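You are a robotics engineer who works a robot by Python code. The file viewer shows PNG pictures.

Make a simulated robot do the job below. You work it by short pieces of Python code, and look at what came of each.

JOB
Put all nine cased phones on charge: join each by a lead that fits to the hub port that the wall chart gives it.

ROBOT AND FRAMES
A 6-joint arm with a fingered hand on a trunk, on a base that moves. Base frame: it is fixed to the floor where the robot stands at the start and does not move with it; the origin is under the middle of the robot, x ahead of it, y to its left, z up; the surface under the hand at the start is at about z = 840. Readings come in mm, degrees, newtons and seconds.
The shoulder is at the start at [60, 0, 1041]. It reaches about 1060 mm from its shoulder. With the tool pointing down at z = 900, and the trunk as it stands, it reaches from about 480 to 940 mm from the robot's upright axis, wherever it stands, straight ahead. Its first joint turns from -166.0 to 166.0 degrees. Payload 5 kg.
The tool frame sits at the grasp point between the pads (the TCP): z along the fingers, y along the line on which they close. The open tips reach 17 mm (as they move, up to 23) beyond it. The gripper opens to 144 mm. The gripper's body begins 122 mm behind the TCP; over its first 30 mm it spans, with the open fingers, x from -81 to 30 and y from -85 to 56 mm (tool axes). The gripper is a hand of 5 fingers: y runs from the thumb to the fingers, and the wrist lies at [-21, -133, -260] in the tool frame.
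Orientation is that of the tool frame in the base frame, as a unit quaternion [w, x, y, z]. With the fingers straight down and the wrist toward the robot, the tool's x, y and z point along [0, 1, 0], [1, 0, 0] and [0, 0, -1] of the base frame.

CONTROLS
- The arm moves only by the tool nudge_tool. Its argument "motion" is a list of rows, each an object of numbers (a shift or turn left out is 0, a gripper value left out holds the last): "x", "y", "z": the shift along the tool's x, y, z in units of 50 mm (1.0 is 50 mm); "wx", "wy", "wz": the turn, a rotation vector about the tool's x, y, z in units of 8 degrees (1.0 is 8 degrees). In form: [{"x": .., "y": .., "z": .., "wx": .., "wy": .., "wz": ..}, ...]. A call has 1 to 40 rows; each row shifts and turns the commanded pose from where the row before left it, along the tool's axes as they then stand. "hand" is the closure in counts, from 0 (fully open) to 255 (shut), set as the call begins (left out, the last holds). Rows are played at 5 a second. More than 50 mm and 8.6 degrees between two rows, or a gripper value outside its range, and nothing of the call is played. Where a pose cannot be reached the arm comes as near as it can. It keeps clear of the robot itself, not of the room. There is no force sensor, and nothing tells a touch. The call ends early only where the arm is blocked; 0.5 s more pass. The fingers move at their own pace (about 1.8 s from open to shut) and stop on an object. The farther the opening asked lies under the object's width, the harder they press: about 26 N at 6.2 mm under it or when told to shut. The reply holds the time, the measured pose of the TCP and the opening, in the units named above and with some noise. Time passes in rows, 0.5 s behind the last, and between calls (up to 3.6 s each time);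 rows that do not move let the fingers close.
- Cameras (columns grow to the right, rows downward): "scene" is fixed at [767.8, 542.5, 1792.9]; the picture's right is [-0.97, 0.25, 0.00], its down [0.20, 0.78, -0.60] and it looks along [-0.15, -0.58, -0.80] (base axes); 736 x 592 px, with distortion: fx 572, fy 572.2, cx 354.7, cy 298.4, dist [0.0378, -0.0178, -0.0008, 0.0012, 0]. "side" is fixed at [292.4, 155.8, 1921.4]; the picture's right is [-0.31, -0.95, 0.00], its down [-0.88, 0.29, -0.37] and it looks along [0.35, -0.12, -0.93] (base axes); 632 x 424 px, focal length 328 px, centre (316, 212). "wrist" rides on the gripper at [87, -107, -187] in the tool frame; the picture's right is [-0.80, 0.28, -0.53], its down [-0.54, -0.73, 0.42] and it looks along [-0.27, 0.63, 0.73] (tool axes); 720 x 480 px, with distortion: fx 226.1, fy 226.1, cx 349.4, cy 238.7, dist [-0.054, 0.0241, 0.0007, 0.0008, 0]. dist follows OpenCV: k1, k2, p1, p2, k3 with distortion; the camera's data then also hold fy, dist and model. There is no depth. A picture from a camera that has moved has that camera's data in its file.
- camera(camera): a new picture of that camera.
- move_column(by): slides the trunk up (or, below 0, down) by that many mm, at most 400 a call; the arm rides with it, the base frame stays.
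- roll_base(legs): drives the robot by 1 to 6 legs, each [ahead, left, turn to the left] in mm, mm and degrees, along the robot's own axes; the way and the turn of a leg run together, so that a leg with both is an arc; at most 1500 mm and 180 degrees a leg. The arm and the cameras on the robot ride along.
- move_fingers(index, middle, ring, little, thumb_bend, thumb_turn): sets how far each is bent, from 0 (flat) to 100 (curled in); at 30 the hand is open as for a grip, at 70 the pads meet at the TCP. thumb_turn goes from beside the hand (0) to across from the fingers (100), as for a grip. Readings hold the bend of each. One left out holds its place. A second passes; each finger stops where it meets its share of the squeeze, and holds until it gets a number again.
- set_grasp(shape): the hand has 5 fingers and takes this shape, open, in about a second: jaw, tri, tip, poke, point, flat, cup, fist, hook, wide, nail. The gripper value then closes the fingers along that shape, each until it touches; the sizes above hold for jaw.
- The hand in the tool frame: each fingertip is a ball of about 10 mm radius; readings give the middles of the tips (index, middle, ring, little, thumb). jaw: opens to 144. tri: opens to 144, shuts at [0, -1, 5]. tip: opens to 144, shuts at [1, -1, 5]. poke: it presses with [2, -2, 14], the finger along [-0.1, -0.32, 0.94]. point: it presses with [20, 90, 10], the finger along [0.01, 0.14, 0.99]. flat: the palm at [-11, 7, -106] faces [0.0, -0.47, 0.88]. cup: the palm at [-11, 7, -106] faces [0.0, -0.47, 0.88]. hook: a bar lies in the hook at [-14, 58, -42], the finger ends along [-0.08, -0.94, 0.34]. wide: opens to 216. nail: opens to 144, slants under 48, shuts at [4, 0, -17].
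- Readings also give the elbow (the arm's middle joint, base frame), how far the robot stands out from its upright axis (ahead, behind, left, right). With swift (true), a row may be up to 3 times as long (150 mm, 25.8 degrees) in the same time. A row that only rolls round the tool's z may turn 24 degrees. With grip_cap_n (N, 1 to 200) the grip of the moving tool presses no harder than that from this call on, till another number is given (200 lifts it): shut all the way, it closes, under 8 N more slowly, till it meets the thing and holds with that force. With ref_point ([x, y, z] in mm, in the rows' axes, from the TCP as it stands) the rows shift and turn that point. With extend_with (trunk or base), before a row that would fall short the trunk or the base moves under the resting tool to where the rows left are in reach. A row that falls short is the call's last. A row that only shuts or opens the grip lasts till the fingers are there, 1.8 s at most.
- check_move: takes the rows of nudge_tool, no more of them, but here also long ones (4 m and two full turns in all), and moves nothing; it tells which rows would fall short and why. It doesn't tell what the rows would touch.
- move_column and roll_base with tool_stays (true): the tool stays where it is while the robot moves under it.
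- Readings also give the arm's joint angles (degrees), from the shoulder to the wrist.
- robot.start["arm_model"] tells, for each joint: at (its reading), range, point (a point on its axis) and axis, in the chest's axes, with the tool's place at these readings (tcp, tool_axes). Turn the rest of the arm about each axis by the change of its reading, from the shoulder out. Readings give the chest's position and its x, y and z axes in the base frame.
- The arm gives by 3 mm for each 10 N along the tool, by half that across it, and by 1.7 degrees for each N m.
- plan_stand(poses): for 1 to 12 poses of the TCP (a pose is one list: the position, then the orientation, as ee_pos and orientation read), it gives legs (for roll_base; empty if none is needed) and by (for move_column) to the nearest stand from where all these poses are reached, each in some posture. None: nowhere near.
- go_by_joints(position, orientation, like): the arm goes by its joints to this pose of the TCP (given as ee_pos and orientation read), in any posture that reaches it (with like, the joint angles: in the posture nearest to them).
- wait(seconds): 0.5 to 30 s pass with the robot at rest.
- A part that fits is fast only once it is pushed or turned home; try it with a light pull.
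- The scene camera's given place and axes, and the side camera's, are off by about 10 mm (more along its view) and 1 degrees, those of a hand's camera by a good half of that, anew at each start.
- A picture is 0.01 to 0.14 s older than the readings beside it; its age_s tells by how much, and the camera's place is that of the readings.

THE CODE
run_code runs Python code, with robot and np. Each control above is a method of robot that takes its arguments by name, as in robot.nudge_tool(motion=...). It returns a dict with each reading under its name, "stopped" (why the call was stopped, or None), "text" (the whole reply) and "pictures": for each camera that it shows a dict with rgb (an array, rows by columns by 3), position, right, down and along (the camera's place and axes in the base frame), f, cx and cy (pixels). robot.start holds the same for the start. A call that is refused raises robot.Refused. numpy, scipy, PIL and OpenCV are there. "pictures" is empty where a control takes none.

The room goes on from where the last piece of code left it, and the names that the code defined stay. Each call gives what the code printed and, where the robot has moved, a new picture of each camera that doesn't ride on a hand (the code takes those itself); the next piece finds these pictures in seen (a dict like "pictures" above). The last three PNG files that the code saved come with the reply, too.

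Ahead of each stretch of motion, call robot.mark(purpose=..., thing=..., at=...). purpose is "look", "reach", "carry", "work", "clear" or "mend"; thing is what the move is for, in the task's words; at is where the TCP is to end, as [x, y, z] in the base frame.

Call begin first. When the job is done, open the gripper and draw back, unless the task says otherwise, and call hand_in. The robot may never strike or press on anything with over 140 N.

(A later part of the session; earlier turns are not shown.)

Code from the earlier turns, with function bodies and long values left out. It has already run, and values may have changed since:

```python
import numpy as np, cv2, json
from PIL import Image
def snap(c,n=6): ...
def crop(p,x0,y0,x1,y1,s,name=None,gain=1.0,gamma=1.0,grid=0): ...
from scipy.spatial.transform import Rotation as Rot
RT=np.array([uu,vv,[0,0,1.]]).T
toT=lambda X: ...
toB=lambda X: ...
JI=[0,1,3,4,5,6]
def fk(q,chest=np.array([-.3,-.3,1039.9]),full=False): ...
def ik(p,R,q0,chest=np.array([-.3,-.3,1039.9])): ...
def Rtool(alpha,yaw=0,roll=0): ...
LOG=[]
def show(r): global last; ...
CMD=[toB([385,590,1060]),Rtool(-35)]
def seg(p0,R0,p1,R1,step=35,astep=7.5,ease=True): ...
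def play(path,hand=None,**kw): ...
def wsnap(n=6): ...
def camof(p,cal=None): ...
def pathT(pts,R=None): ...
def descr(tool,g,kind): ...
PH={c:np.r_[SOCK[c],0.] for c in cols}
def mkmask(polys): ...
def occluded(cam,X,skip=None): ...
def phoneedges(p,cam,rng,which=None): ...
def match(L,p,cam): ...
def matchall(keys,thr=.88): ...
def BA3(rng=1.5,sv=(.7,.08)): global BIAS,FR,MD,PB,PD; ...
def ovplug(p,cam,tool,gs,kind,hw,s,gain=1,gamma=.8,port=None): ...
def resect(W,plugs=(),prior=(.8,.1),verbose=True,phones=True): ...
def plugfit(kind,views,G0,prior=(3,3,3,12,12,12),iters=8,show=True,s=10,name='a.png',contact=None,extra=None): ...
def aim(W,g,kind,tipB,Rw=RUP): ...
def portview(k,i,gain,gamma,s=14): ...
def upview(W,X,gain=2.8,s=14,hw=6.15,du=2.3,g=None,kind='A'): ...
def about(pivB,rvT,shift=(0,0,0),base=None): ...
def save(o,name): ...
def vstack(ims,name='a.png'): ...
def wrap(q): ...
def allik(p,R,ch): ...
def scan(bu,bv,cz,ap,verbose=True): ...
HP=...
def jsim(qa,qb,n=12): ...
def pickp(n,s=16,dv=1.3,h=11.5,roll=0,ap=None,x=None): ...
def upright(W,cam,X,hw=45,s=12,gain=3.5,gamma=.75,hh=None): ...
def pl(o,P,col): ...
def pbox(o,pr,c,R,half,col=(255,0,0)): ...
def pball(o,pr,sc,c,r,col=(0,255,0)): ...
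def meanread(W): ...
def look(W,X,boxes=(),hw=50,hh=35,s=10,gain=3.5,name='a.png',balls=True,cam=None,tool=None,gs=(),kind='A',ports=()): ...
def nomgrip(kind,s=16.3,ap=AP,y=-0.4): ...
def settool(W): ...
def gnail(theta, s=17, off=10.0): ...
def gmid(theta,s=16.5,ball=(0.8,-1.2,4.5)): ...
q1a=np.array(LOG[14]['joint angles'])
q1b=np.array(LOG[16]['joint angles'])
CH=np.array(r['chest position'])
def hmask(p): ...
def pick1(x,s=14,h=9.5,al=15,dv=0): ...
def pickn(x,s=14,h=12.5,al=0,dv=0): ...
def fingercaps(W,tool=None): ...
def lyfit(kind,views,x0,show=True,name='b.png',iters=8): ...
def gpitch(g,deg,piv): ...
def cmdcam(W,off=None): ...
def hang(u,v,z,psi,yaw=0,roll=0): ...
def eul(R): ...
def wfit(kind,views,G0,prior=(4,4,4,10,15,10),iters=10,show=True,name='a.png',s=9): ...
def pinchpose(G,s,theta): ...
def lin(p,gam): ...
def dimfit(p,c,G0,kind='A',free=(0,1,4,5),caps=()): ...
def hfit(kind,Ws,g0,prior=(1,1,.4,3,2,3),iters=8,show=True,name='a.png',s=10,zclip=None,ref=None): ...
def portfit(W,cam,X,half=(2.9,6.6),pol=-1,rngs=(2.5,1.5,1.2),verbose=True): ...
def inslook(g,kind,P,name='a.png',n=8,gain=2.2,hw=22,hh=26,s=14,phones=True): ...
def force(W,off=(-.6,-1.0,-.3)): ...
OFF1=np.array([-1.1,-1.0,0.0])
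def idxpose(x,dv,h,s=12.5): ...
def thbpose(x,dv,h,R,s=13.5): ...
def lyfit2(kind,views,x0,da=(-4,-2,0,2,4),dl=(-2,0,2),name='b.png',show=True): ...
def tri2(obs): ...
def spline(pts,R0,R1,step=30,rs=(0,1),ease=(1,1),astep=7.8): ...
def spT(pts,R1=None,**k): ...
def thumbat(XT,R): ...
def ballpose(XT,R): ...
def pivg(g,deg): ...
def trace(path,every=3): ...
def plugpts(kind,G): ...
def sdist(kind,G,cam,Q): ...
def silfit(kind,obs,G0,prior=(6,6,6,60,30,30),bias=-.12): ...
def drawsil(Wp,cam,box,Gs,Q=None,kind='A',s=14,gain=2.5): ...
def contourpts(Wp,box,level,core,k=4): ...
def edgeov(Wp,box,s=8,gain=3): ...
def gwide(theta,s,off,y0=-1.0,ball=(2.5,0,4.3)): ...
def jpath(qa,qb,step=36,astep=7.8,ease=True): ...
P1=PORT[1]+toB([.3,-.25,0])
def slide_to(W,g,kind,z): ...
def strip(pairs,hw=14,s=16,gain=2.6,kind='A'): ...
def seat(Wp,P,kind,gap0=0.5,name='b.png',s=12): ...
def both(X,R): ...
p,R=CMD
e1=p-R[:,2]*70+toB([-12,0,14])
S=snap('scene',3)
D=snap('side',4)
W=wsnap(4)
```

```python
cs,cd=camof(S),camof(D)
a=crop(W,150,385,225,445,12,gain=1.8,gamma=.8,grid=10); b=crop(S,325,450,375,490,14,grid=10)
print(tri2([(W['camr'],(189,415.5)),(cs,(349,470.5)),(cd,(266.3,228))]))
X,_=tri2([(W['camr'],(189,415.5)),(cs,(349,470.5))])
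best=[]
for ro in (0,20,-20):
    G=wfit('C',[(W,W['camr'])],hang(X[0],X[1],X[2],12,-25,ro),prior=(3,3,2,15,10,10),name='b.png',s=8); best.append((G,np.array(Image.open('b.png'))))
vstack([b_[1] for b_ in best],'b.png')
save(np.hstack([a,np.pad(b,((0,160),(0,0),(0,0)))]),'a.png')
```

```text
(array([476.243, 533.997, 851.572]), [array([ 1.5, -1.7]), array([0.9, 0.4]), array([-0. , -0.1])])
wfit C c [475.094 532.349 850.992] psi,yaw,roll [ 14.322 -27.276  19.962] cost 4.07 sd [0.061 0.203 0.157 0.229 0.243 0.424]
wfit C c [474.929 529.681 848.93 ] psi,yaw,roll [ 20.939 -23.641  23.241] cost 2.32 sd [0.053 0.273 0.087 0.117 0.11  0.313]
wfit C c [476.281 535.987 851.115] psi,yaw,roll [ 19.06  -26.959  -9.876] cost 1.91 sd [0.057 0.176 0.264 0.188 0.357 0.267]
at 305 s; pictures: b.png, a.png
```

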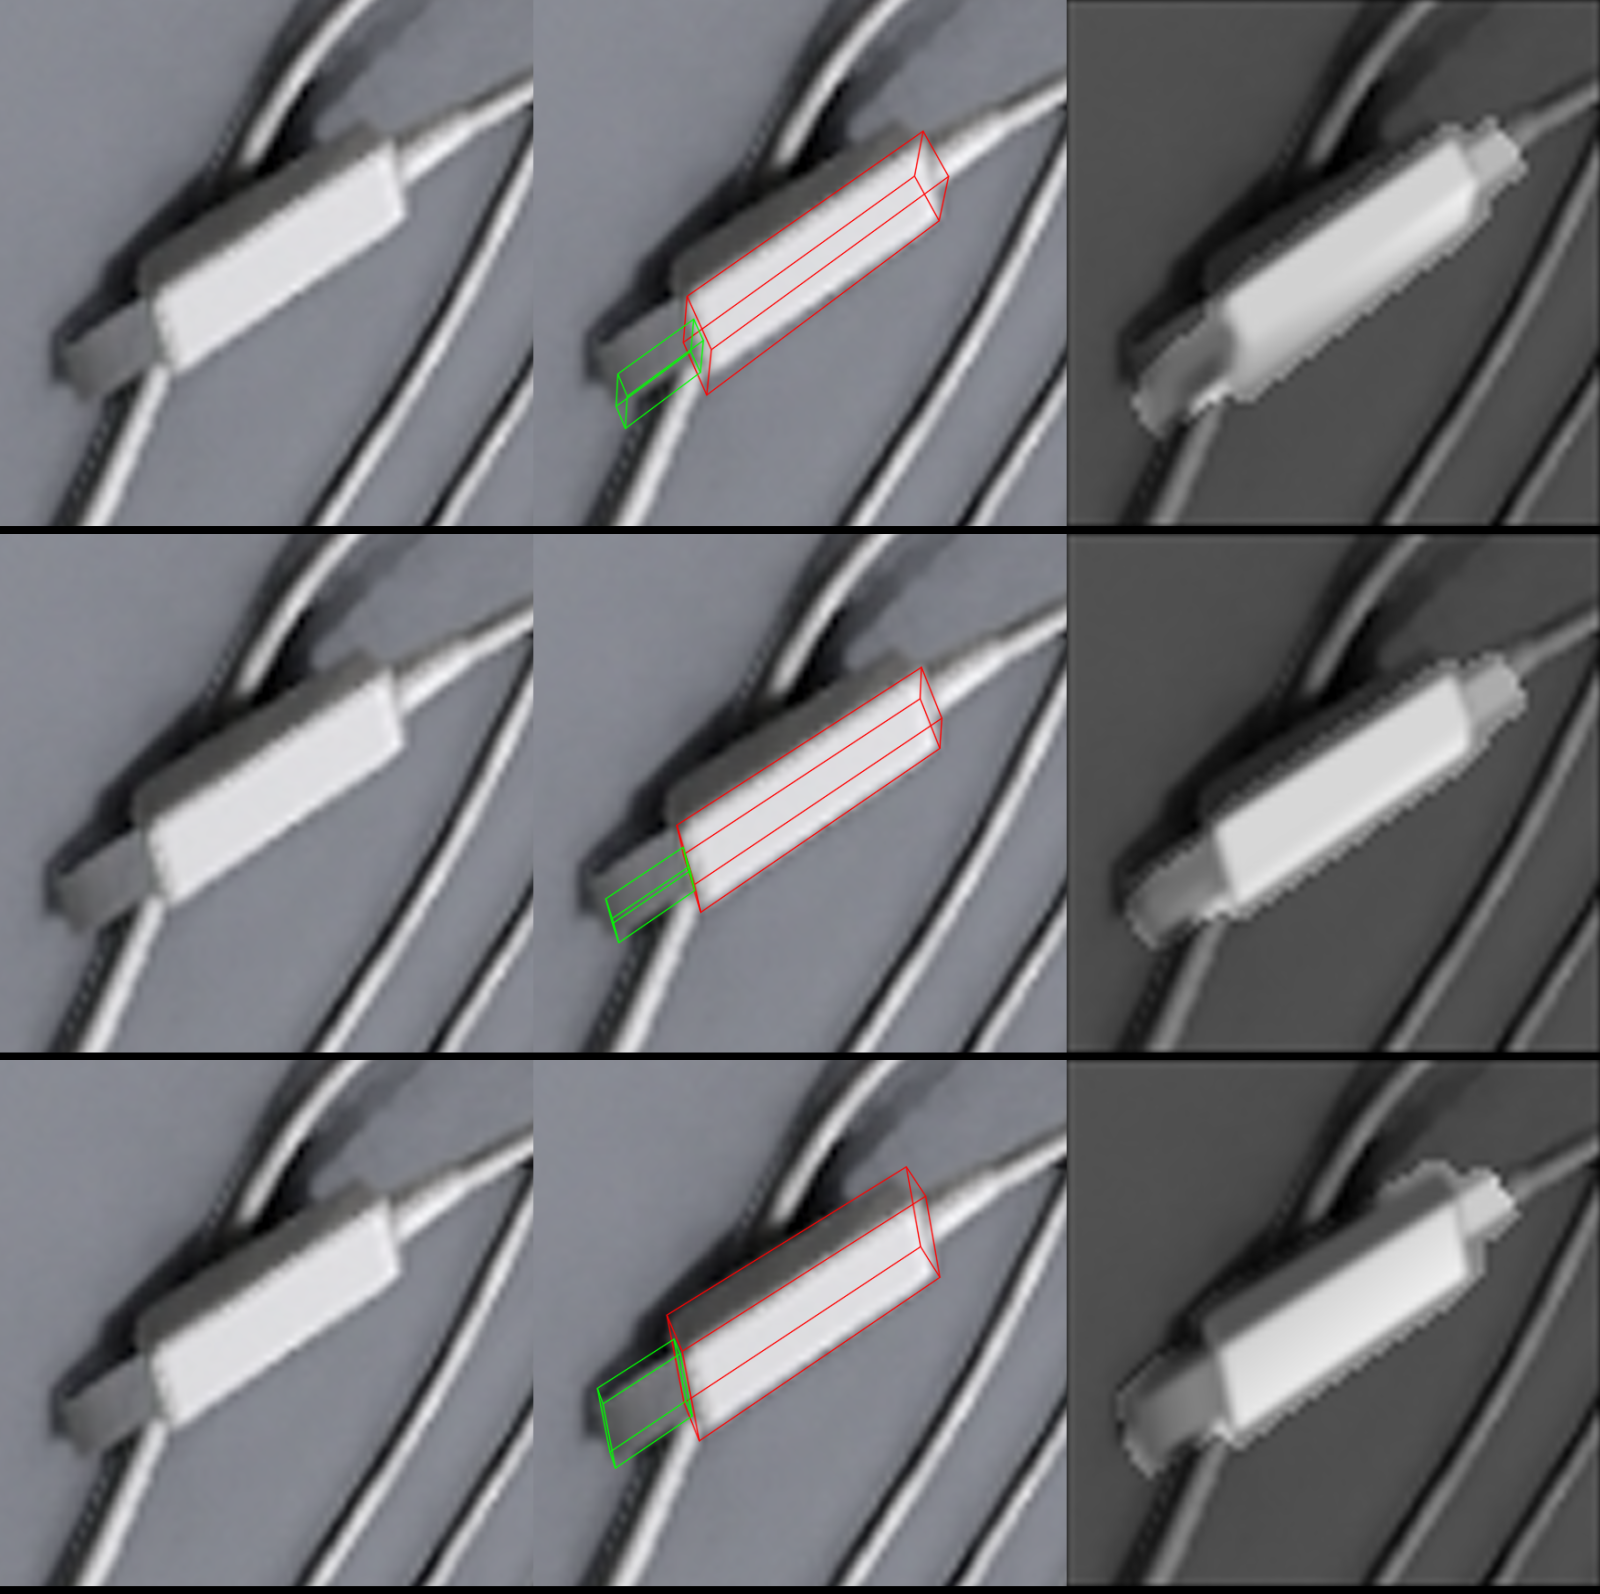

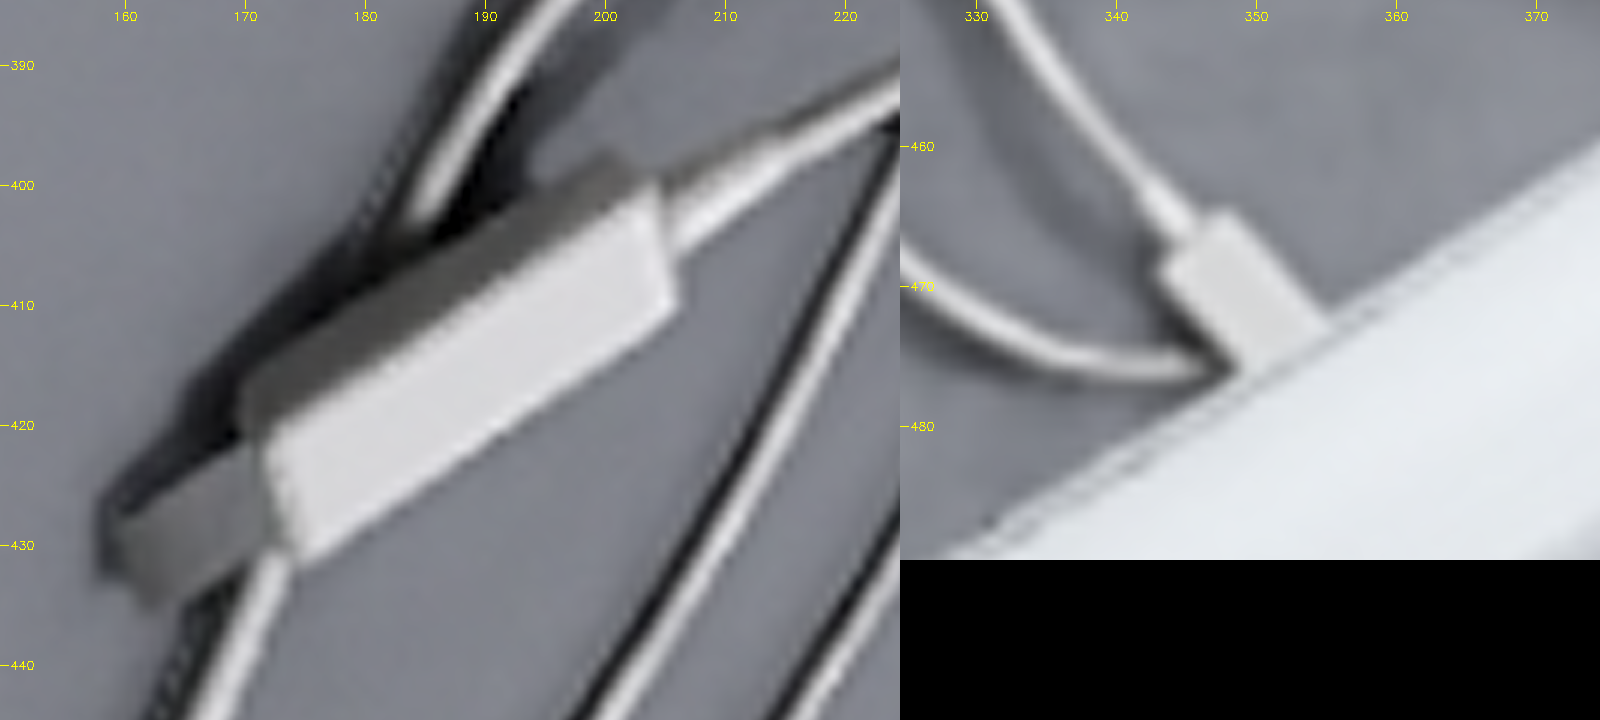

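```python
G=hang(476.3,535.0,850.7,19.5,-27,-4)
pp,Rp=pinchpose(G,16.5,45); print(toT(pp),(RT.T@Rp).round(2))
pre=pp-Rp[:,2]*45+[0,0,10]
print(both(toT(pre),Rp))
qa,_,_=ik(CMD[0],CMD[1],np.array(last['joint angles'],float),CH)
qb,e,s=ik(pre,Rp,np.array([10,30,0,95,-120,-60,110.]),CH); print(qb,e,s)
jsim(qa,qb,12)
```

```text
[484.229 533.861 856.118] [[-0.78  0.47 -0.41]
 [ 0.45  0.88  0.15]
 [ 0.43 -0.07 -0.9 ]]
[  20   37   91 -112  -67  128] s0.35 | [ 20  37  91  32  67 -88] s0.35
[  20.171   36.971    0.      90.642 -111.696  -66.785  128.446] 4.316607396480359e-06 0.34531813313898213
  0.00 [621. 576. 950.] dline 0 zmin 917 umax 719 z at umax 1026 [-87.  93.  12.]
  0.09 [685. 572. 962.] dline 28 zmin 943 umax 774 z at umax 1050 [-89.  78.  22.]
  0.18 [737. 577. 972.] dline 44 zmin 954 umax 818 z at umax 1066 [-91.  64.  33.]
  0.27 [772. 588. 976.] dline 50 zmin 951 umax 850 z at umax 1075 [-93.  49.  43.]
  0.36 [791. 602. 975.] dline 50 zmin 945 umax 869 z at umax 1073 [-96.  35.  54.]
  0.45 [793. 615. 968.] dline 48 zmin 936 umax 875 z at umax 1062 [-98.  20.  65.]
  0.55 [777. 624. 956.] dline 49 zmin 923 umax 868 z at umax 1043 [-100.    6.   75.]
  0.64 [745. 626. 940.] dline 52 zmin 911 umax 845 z at umax 1016 [-103.   -9.   86.]
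  0.73 [698. 618. 925.] dline 53 zmin 900 umax 809 z at umax 984 [-105.  -23.   97.]
  0.82 [640. 600. 912.] dline 47 zmin 896 umax 758 z at umax 950 [-107.  -38.  107.]
  0.91 [574. 569. 905.] dline 30 zmin 896 umax 695 z at umax 919 [-109.  -52.  118.]
  1.00 [503. 527. 907.] dline 0 zmin 893 umax 635 z at umax 958 [-112.  -67.  128.]
at 305 s; pictures: none, as the robot has not moved
```

```python
def wpath(pts,qa,qb,step=36,astep=7.8,rs=(0,1)):
    base=spline(pts,np.eye(3),np.eye(3),step=1e9); 
    from scipy.interpolate import CubicSpline
    P=np.array(pts,float); d=np.r_[0,np.cumsum(np.linalg.norm(np.diff(P,axis=0),axis=1)**.7)]; cs_=CubicSpline(d/d[-1],P,bc_type='natural')
    for n in range(6,41):
        t=np.arange(n+1)/n; t=.6*t+.4*(3*t*t-2*t**3); q=qa.copy(); out=[]; Q=[]
        for s in t:
            w=np.clip((s-rs[0])/(rs[1]-rs[0]),0,1); q=q.copy(); q[4:]=qa[4:]+(qb[4:]-qa[4:])*w; X=cs_(s)
            for it in range(12):
                p,R=fk(q,CH); e=X-p
                if np.linalg.norm(e)<1e-3: break
                J=np.array([(fk(q+np.eye(7)[k]*.01,CH)[0]-p)/.01 for k in (0,1,3)]).T; q[[0,1,3]]+=np.clip(np.linalg.solve(J,e),-10,10)
            out.append(fk(q,CH)); Q.append(q)
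        if max(np.linalg.norm(a[0]-b[0]) for a,b in zip(out,out[1:]))<=step and max(Rot.from_matrix(a[1].T@b[1]).magnitude() for a,b in zip(out,out[1:]))<=np.radians(astep): break
    for i in range(0,n+1,2):
        p,R=out[i]; H=np.array([toT(p+R@h) for h in HP]); print('  ',toT(p).round(),Q[i][JI].round(),'zmin %.0f umax %.0f'%(H[:,2].min(),H[:,0].max()))
    return out[1:]
pre=pp-Rp[:,2]*32+[0,0,8]
qb,e,s=ik(pre,Rp,qb,CH)
pw=wpath([CMD[0],toB([580,580,965]),toB([525,555,950]),pre],qa,qb); print(len(pw))
```

```text
[621. 576. 950.] [-13.  59.  51. -87.  93.  12.] zmin 917 umax 719
   [609. 579. 956.] [-15.  49.  70. -89.  79.  21.] zmin 925 umax 706
   [592. 581. 962.] [-15.  38.  88. -91.  62.  34.] zmin 937 umax 686
   [572. 578. 966.] [-12.  26. 104. -95.  41.  49.] zmin 949 umax 665
   [548. 569. 962.] [ -5.  18. 114. -98.  19.  65.] zmin 951 umax 646
   [528. 557. 952.] [   3.   15.  117. -101.   -3.   81.] zmin 938 umax 635
   [513. 546. 936.] [  11.   18.  114. -105.  -24.   97.] zmin 925 umax 631
   [505. 538. 917.] [  17.   25.  106. -108.  -43.  110.] zmin 907 umax 627
   [499. 531. 900.] [  19.   34.   97. -110.  -59.  122.] zmin 891 umax 627
17
at 305 s; pictures: none, as the robot has not moved
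```

```python
robot.mark(purpose='reach',thing='lead 1 phone plug',at=pp.tolist())
Wq=W
r=play(pw)
S=snap('scene',3); W=wsnap(4); resect(W,[],phones=False)
G=wfit('C',[(W,W['camr']),(Wq,Wq['camr'])],hang(476.3,535.5,850.9,19.5,-27,-10),prior=(3,3,2,10,8,8),name='b.png',s=8)
save(crop(W,250,200,450,380,6,gain=2,gamma=.8),'a.png')
```

```text
t 309.2 T [498.282 527.395 890.1  ] alpha -24.4 y [ 0.475  0.878 -0.063] w 25.0 stop None q [20.0, 37.9, 0.0, 91.7, -110.9, -65.4, 126.2] chest [51.2, 202.0, 1101.2]
   n 17 cmd [497.237 529.005 892.949] meas-cmd [ 1.046 -1.611 -2.849] rot [ 0.263  0.144 -0.097] tips [1.0, 22.0, 5.6] [0.0, -23.9, 4.1]
resect n 12 0 cost 4/30 d [-0.569  0.752  0.69  -0.025 -0.021 -0.006] tool [497.358 527.043 891.276] -cmd [ 0.121 -1.962 -1.673] rot [ 0.203  0.167 -0.013]
wfit C c [476.011 534.872 850.244] psi,yaw,roll [ 20.34  -24.779 -10.597] cost 2.06 sd [0.015 0.015 0.017 0.145 0.116 0.105]
at 309 s; pictures: scene, side, b.png, a.png
```

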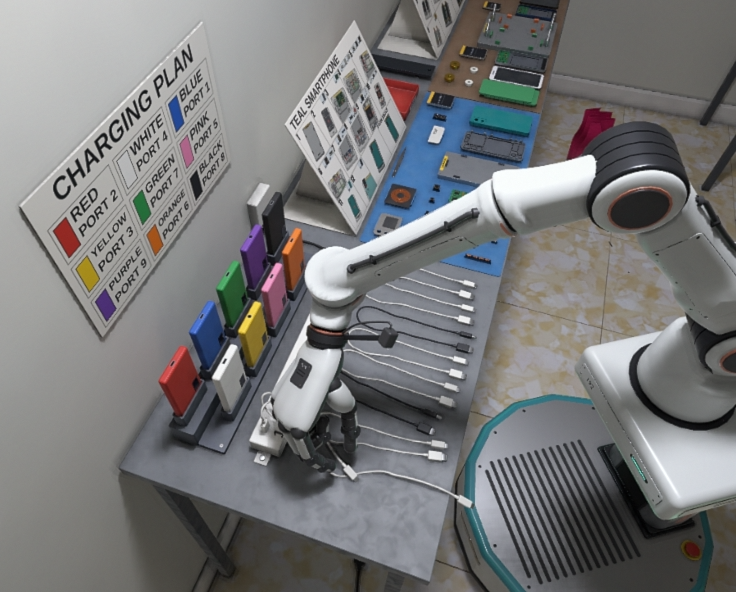

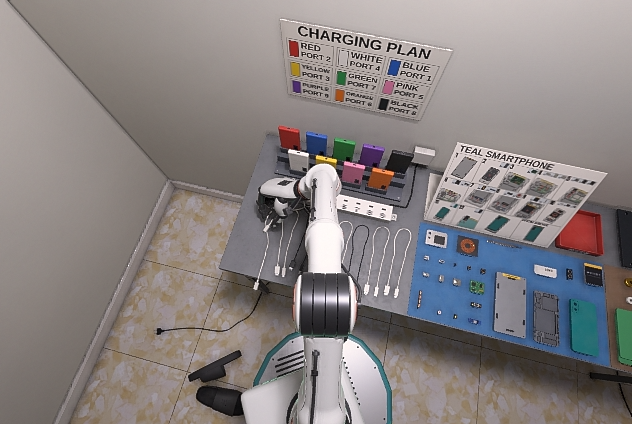

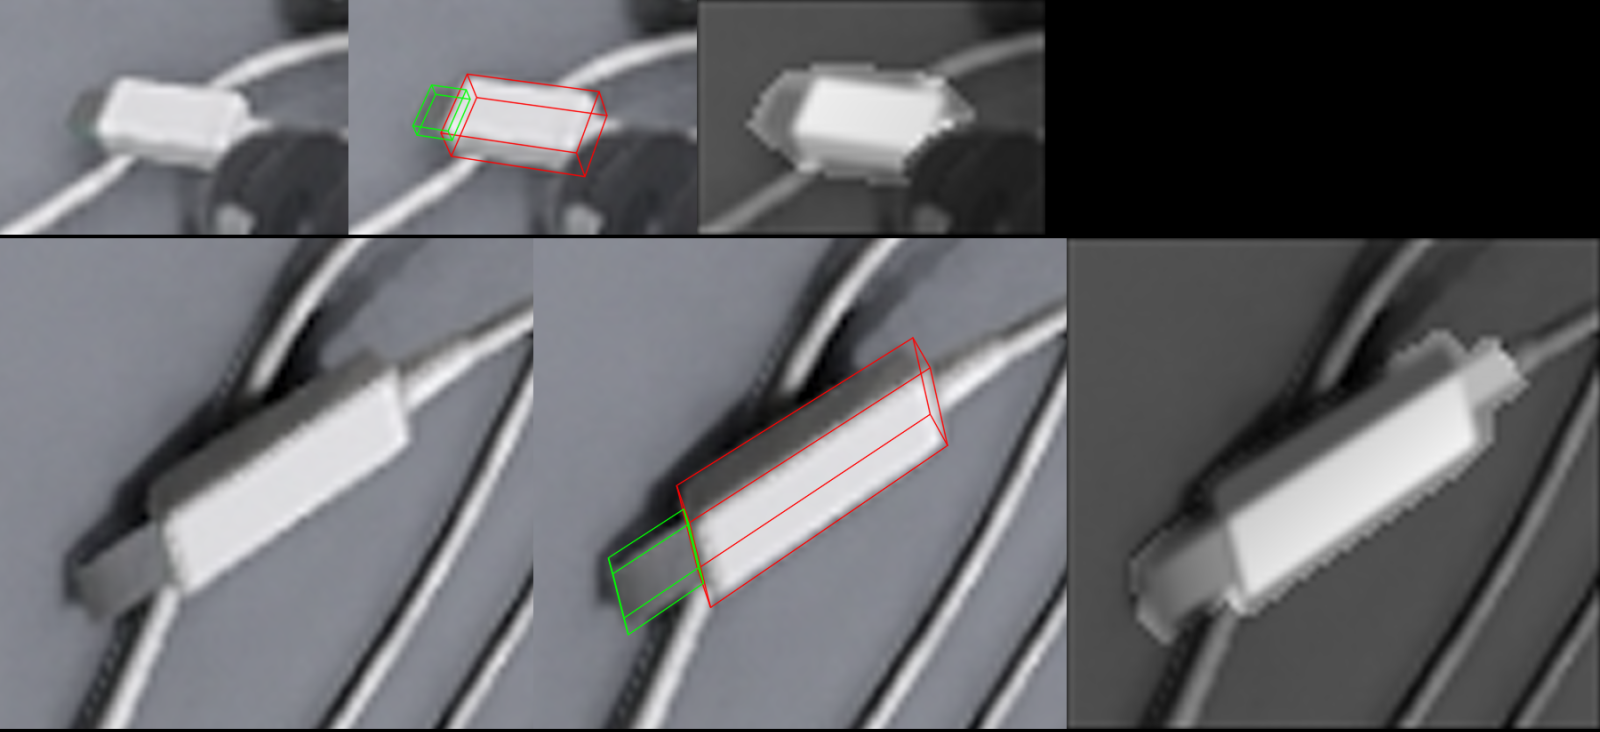

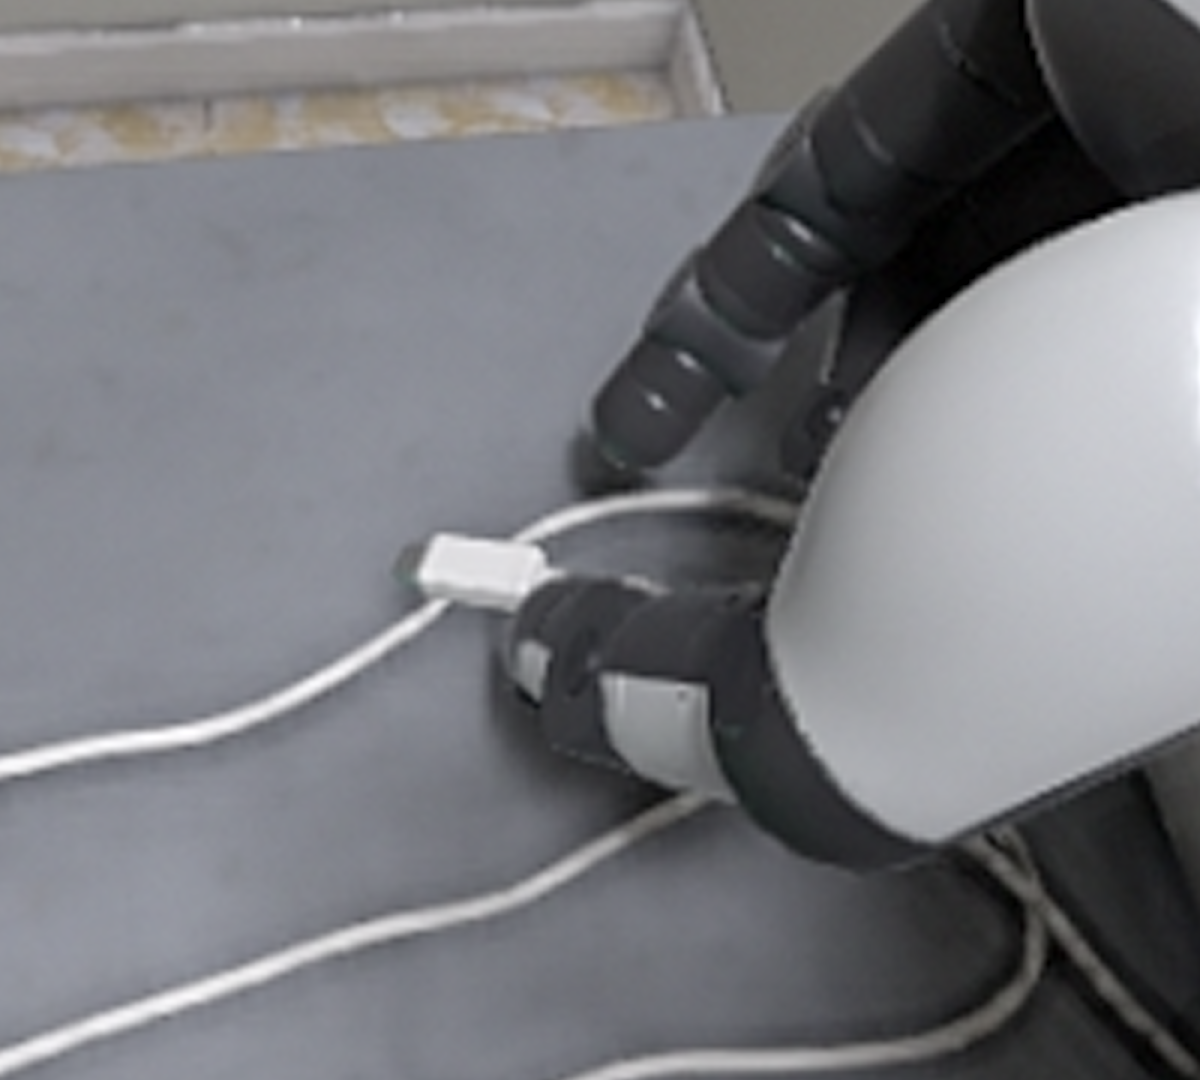

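```python
c=toT(G[0]); G2=hang(c[0],c[1],c[2]+.7,20.3,-24.8,2)
pp,Rp=pinchpose(G2,17.3,45); off=W['tool'][0]-CMD[0]; pp=pp+toB(OFF1)-off
print(toT(pp),[toT(pp+off+Rp@np.array(b)) for b in ([1,14,5.7],[.3,-16,4])])
robot.mark(purpose='reach',thing='lead 1 phone plug',at=pp.tolist())
r=play(seg(CMD[0],CMD[1],pp,Rp,step=12),hand=220,grip_cap_n=26)
Wa=wsnap(3); resect(Wa,[],phones=False)
Ga=wfit('C',[(Wa,Wa['camr'])],G,prior=(1,1,1,4,3,3),name='b.png',s=8)
ft=np.array(Wa['read']['fingertips']); pt,R=Wa['tool']; print('balls in plug',[ (Ga[1].T@(pt+R@ft[i]-Ga[0])).round(1) for i in (0,4)])
```

```text
[483.25  534.425 858.514] [array([486.148, 546.721, 852.54 ]), array([475.113, 518.765, 852.81 ])]
t 310.5 T [485.226 531.932 859.3  ] alpha -22.1 y [0.411 0.911 0.026] w 18.0 stop None q [20.5, 40.1, 0.0, 95.0, -103.9, -64.4, 112.2] chest [50.9, 201.9, 1101.4]
   n 5 cmd [483.25  534.425 858.514] meas-cmd [ 1.976 -2.493  0.786] rot [-0.397  0.085 -0.187] tips [1.1, 20.8, 6.5] [0.2, -20.8, 4.7]
resect n 8 0 cost 8/22 d [-1.091 -0.295  0.496  0.037  0.1   -0.014] tool [484.397 532.098 859.608] -cmd [ 1.147 -2.327  1.094] rot [-0.265  0.173 -0.208]
wfit C c [476.27  536.283 848.395] psi,yaw,roll [ 19.004 -23.429 -11.543] cost 2.50 sd [0.074 0.122 0.136 0.283 0.273 0.263]
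balls in plug [array([ 7.5, 19.1,  8.1]), array([  8.4, -21.6,  -0.4])]
at 311 s; pictures: scene, side, b.png
```

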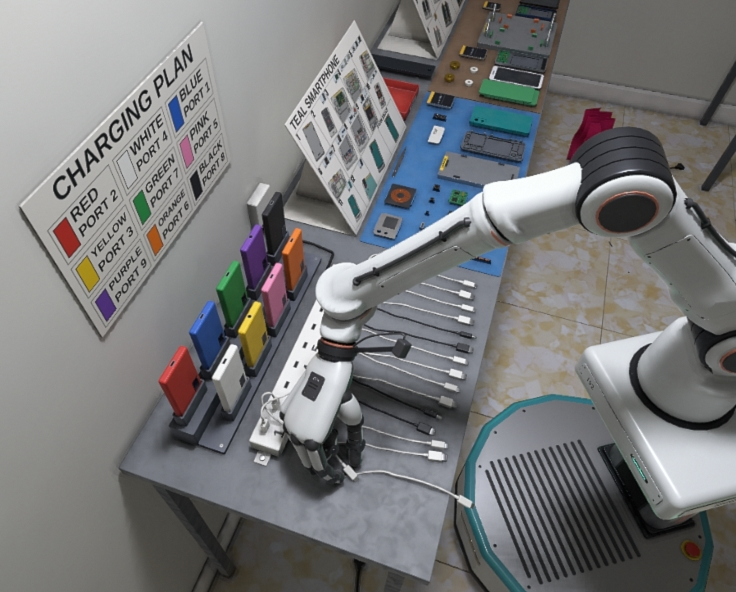

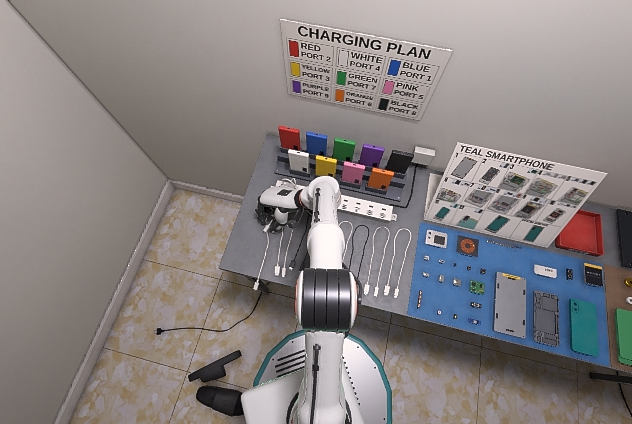

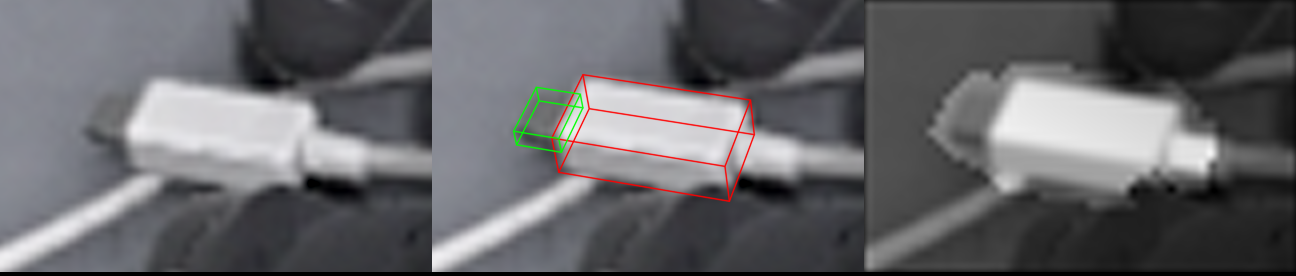

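```python
pt,R=Wa['tool']; th=pt+R@np.array([.2,-16,4.5])
ax=toT(G[1][:,0]); ax[2]=0; ax/=np.linalg.norm(ax)
p,Rn=about(th,ax*-4.5,np.array([0,.6,2.4])-ax*.8)
r=play([(p,Rn)])
r=play([tuple(CMD)]*2,hand=255,grip_cap_n=14)
W=wsnap(4); resect(W,[],phones=False)
gC=hfit('C',[W],gmid(45,18,(.8,-1,6)),prior=(2,1,2,8,5,6),name='b.png'); print(gC[0],gC[1].round(2).tolist()); descr(W['tool'],gC,'C')
```

```text
t 311.4 T [483.879 534.752 857.7  ] alpha -23.8 y [ 0.41   0.911 -0.044] w 19.7 stop None q [19.1, 40.3, 0.0, 93.1, -109.1, -63.9, 118.6] chest [51.1, 202.1, 1101.2]
   n 1 cmd [482.611 535.55  859.528] meas-cmd [ 1.267 -0.797 -1.828] rot [ 0.14   0.04  -0.156] tips [1.4, 19.5, 6.1] [0.7, -21.0, 3.5]
t 312.9 T [483.824 534.836 857.9  ] alpha -23.8 y [ 0.41   0.911 -0.044] w 2.1 stop None q [19.1, 40.3, 0.0, 93.0, -109.2, -64.0, 118.7] chest [50.9, 202.1, 1101.2]
   n 2 cmd [482.611 535.55  859.528] meas-cmd [ 1.213 -0.713 -1.628] rot [ 0.14   0.04  -0.156] tips [0.1, 11.5, 5.9] [-0.8, -15.3, 4.5]
resect n 7 0 cost 6/20 d [-1.146  0.821  0.562  0.012  0.035  0.054] tool [483.385 533.572 858.409] -cmd [ 0.774 -1.978 -1.118] rot [ 0.132 -0.035 -0.169]
hfit d [ 1.226 -0.172 -1.444  3.596  0.504  1.461] cost 1.92 tip [16.265 -1.646 23.299] balls [ 5.7 12.6  0.3] [  6.6 -14.2   2.3]
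[ 3.155 -1.172 10.397] [[-0.71, 0.06, 0.7], [0.03, 1.0, -0.06], [-0.7, -0.03, -0.71]]
   centre [476.177 535.151 850.349] tip [460.093 541.589 844.151] axis [ 87.4 -35.   33.7] wide [36.9 92.9  0.7]
at 313 s; pictures: scene, side, b.png
```

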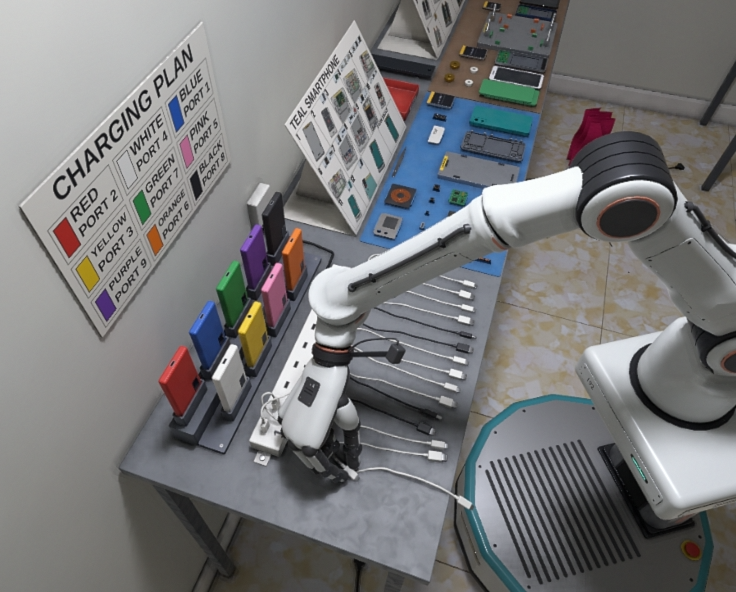

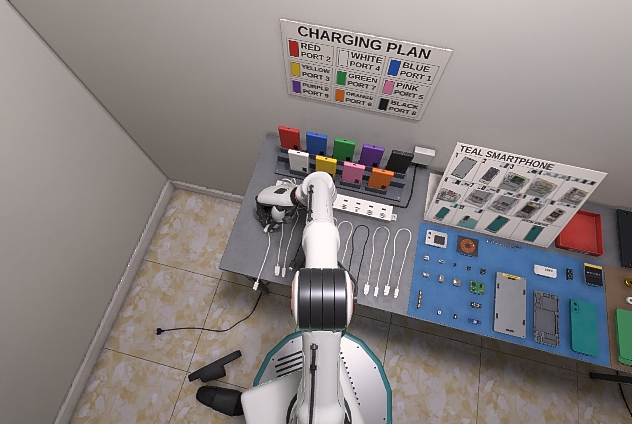

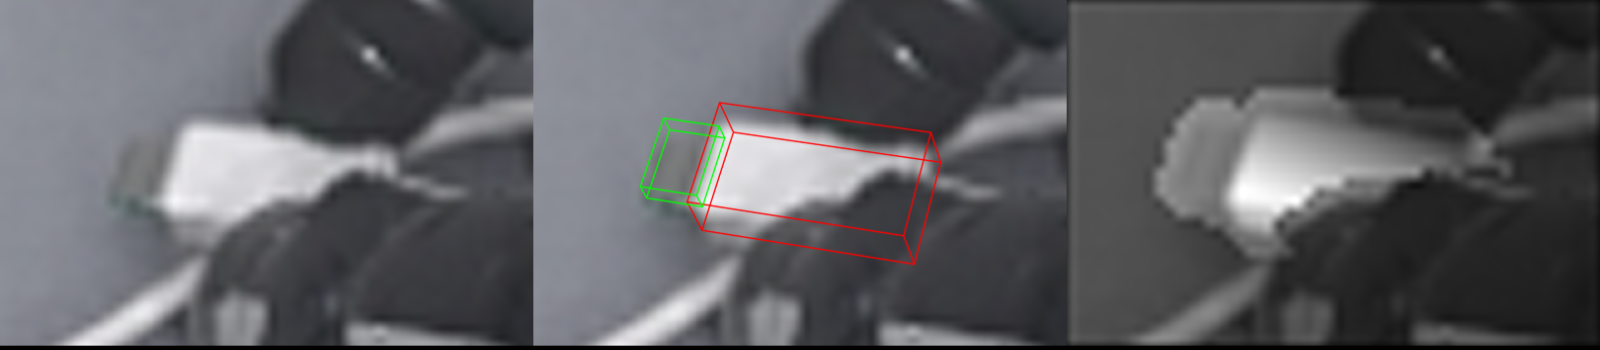

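```python
r=show(robot.wait(seconds=0.5)); LOG[-1]['cmd']=(CMD[0].copy(),CMD[1].copy()); print(r['fingertips'][0],r['fingertips'][4],r['bend'])
W=wsnap(4); resect(W,[],phones=False); S=snap('scene',3)
save(np.hstack([crop(Wa,315,255,385,325,11,gain=2.5,gamma=.8,grid=10),crop(W,315,255,385,325,11,gain=2.5,gamma=.8,grid=10)]),'a.png'); save(crop(S,315,440,385,495,14),'b.png')
```

```text
t 313.5 T [483.716 535.004 857.9  ] alpha -23.8 y [ 0.41   0.911 -0.044] w 0.9 stop None q [19.0, 40.3, 0.0, 93.0, -109.2, -64.0, 118.7] chest [50.9, 202.1, 1101.3]
[0.8, 12.2, 6.5] [-0.8, -15.3, 4.5] [67.0, 100.0, 100.0, 100.0, 69.0, 100.0]
resect n 8 0 cost 8/22 d [-1.075  0.767  0.699  0.008  0.041  0.051] tool [483.287 533.731 858.438] -cmd [ 0.676 -1.818 -1.09 ] rot [ 0.132 -0.029 -0.148]
at 314 s; pictures: scene, side, a.png, b.png
```

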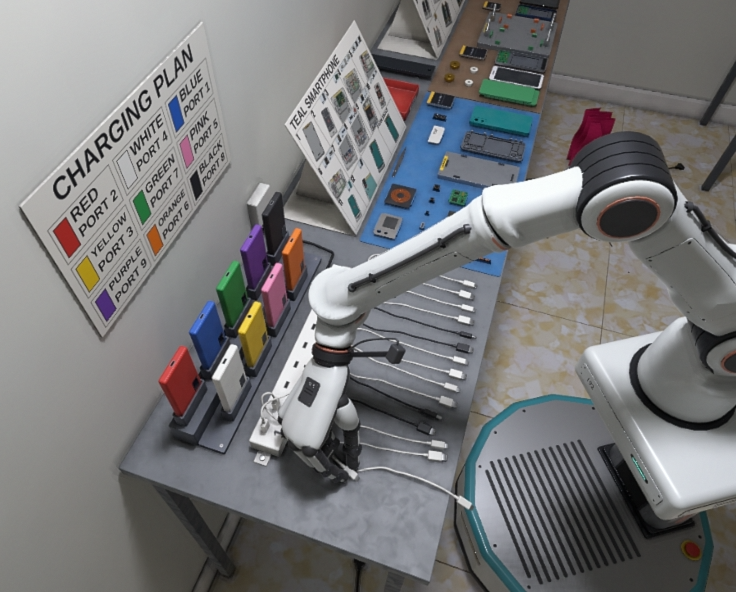

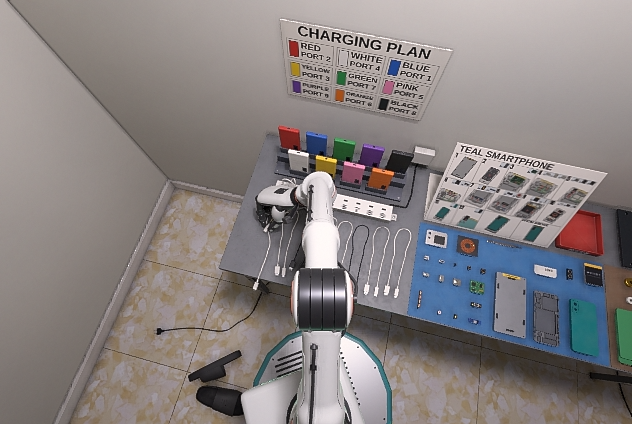

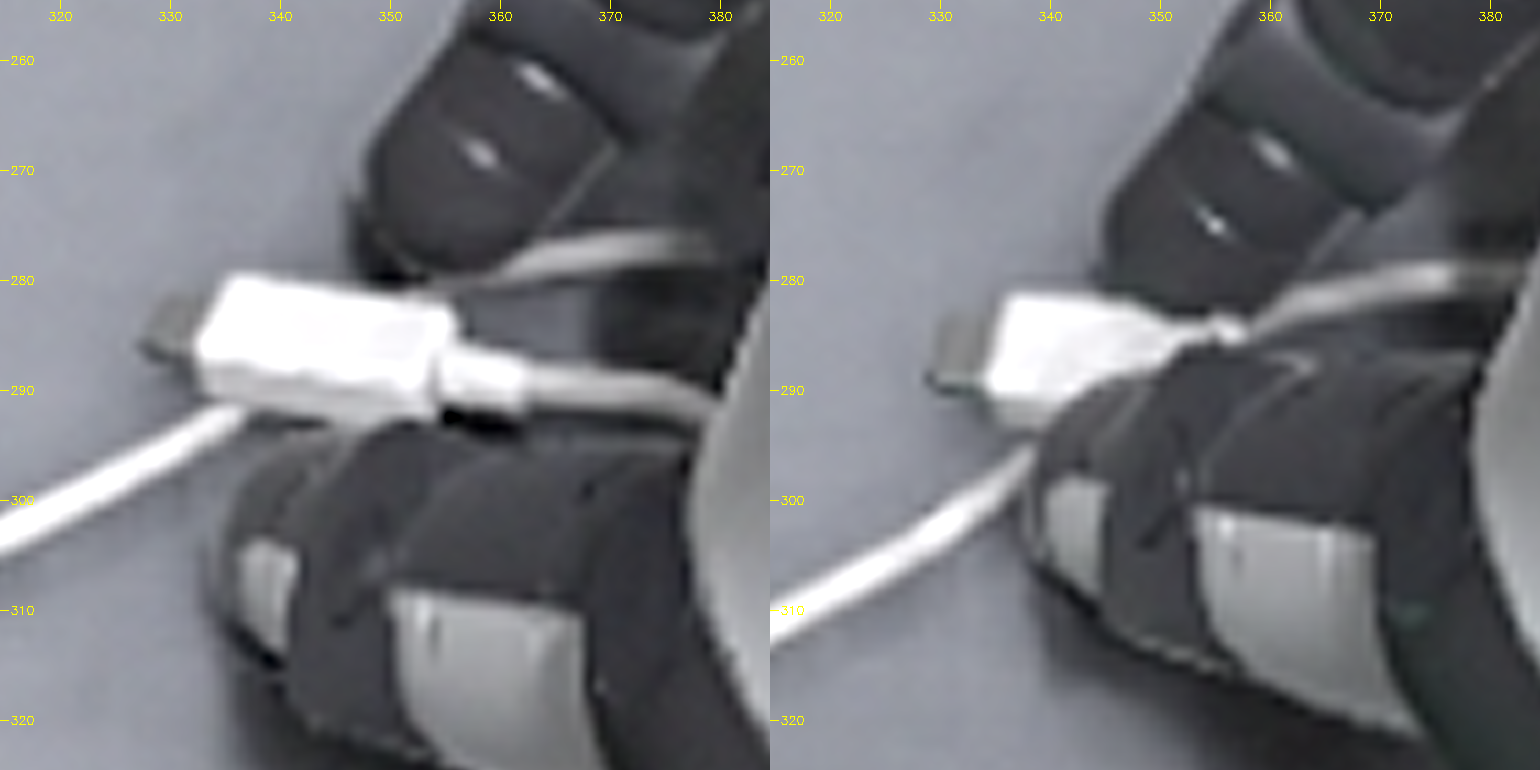

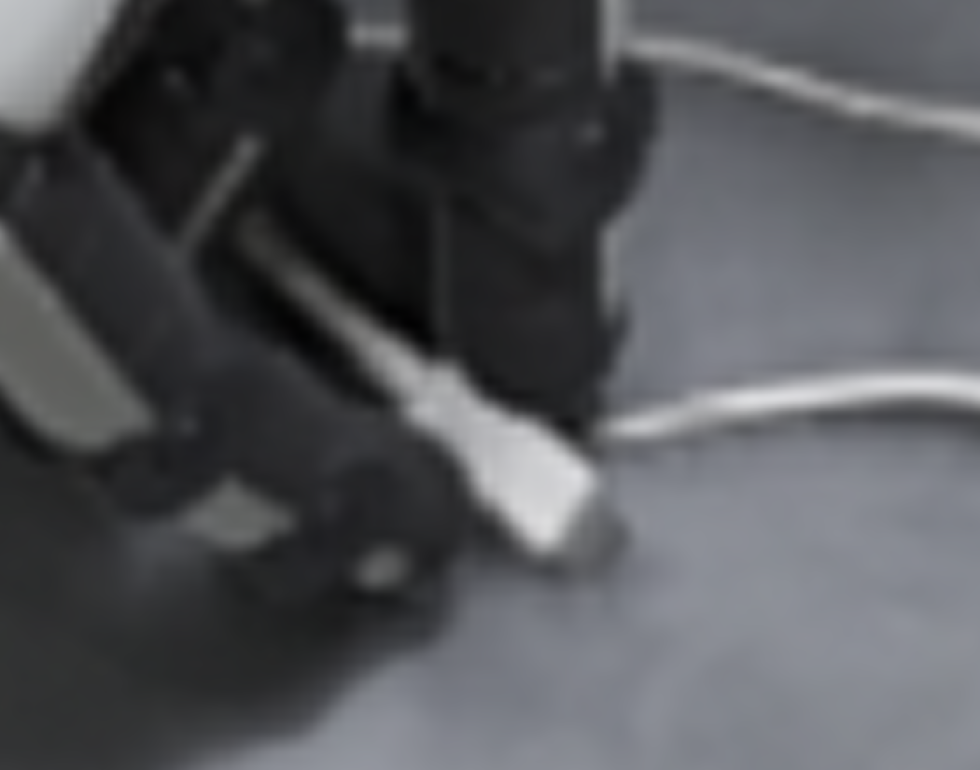

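```python
W1=W
robot.mark(purpose='carry',thing='lead 1 phone plug',at=(CMD[0]+[0,0,28]).tolist())
r=play(spT([toT(CMD[0])+[0,0,12],toT(CMD[0])+[0,-3,28]],Rtool(-14,-22,-2),step=10))
W=wsnap(4); resect(W,[],phones=False)
gC=hfit('C',[W],gC,prior=(2,1,2,8,5,6),name='b.png'); print(gC[0],gC[1].round(2).tolist())
save(np.hstack([crop(W1,315,255,385,325,11,gain=2.5,gamma=.8,grid=10),crop(W,315,255,385,325,11,gain=2.5,gamma=.8,grid=10)]),'a.png')
```

```text
t 314.9 T [483.216 530.989 884.4  ] alpha -13.7 y [ 0.378  0.925 -0.035] w 2.2 stop None q [16.7, 31.9, 0.0, 99.7, -114.1, -54.9, 112.1] chest [51.0, 202.2, 1101.2]
   n 4 cmd [482.611 532.55  887.528] meas-cmd [ 0.604 -1.56  -3.128] rot [-0.001 -0.007 -0.217] tips [2.3, 13.0, 6.4] [-0.8, -15.3, 4.5]
resect n 14 0 cost 6/34 d [ 0.173 -0.581 -0.616  0.063 -0.005  0.156] tool [482.944 530.378 885.998] -cmd [ 0.333 -2.171 -1.53 ] rot [ 0.05   0.002 -0.294]
hfit d [-0.153 -0.936 -1.003 -0.553  0.673  1.249] cost 1.01 tip [15.738 -2.933 23.997] balls [ 4.2 15.   2.6] [  6.4 -13.4   3.3]
[ 2.504 -2.047 11.244] [[-0.72, 0.07, 0.69], [0.05, 1.0, -0.05], [-0.69, -0.0, -0.72]]
at 315 s; pictures: scene, side, b.png, a.png
```

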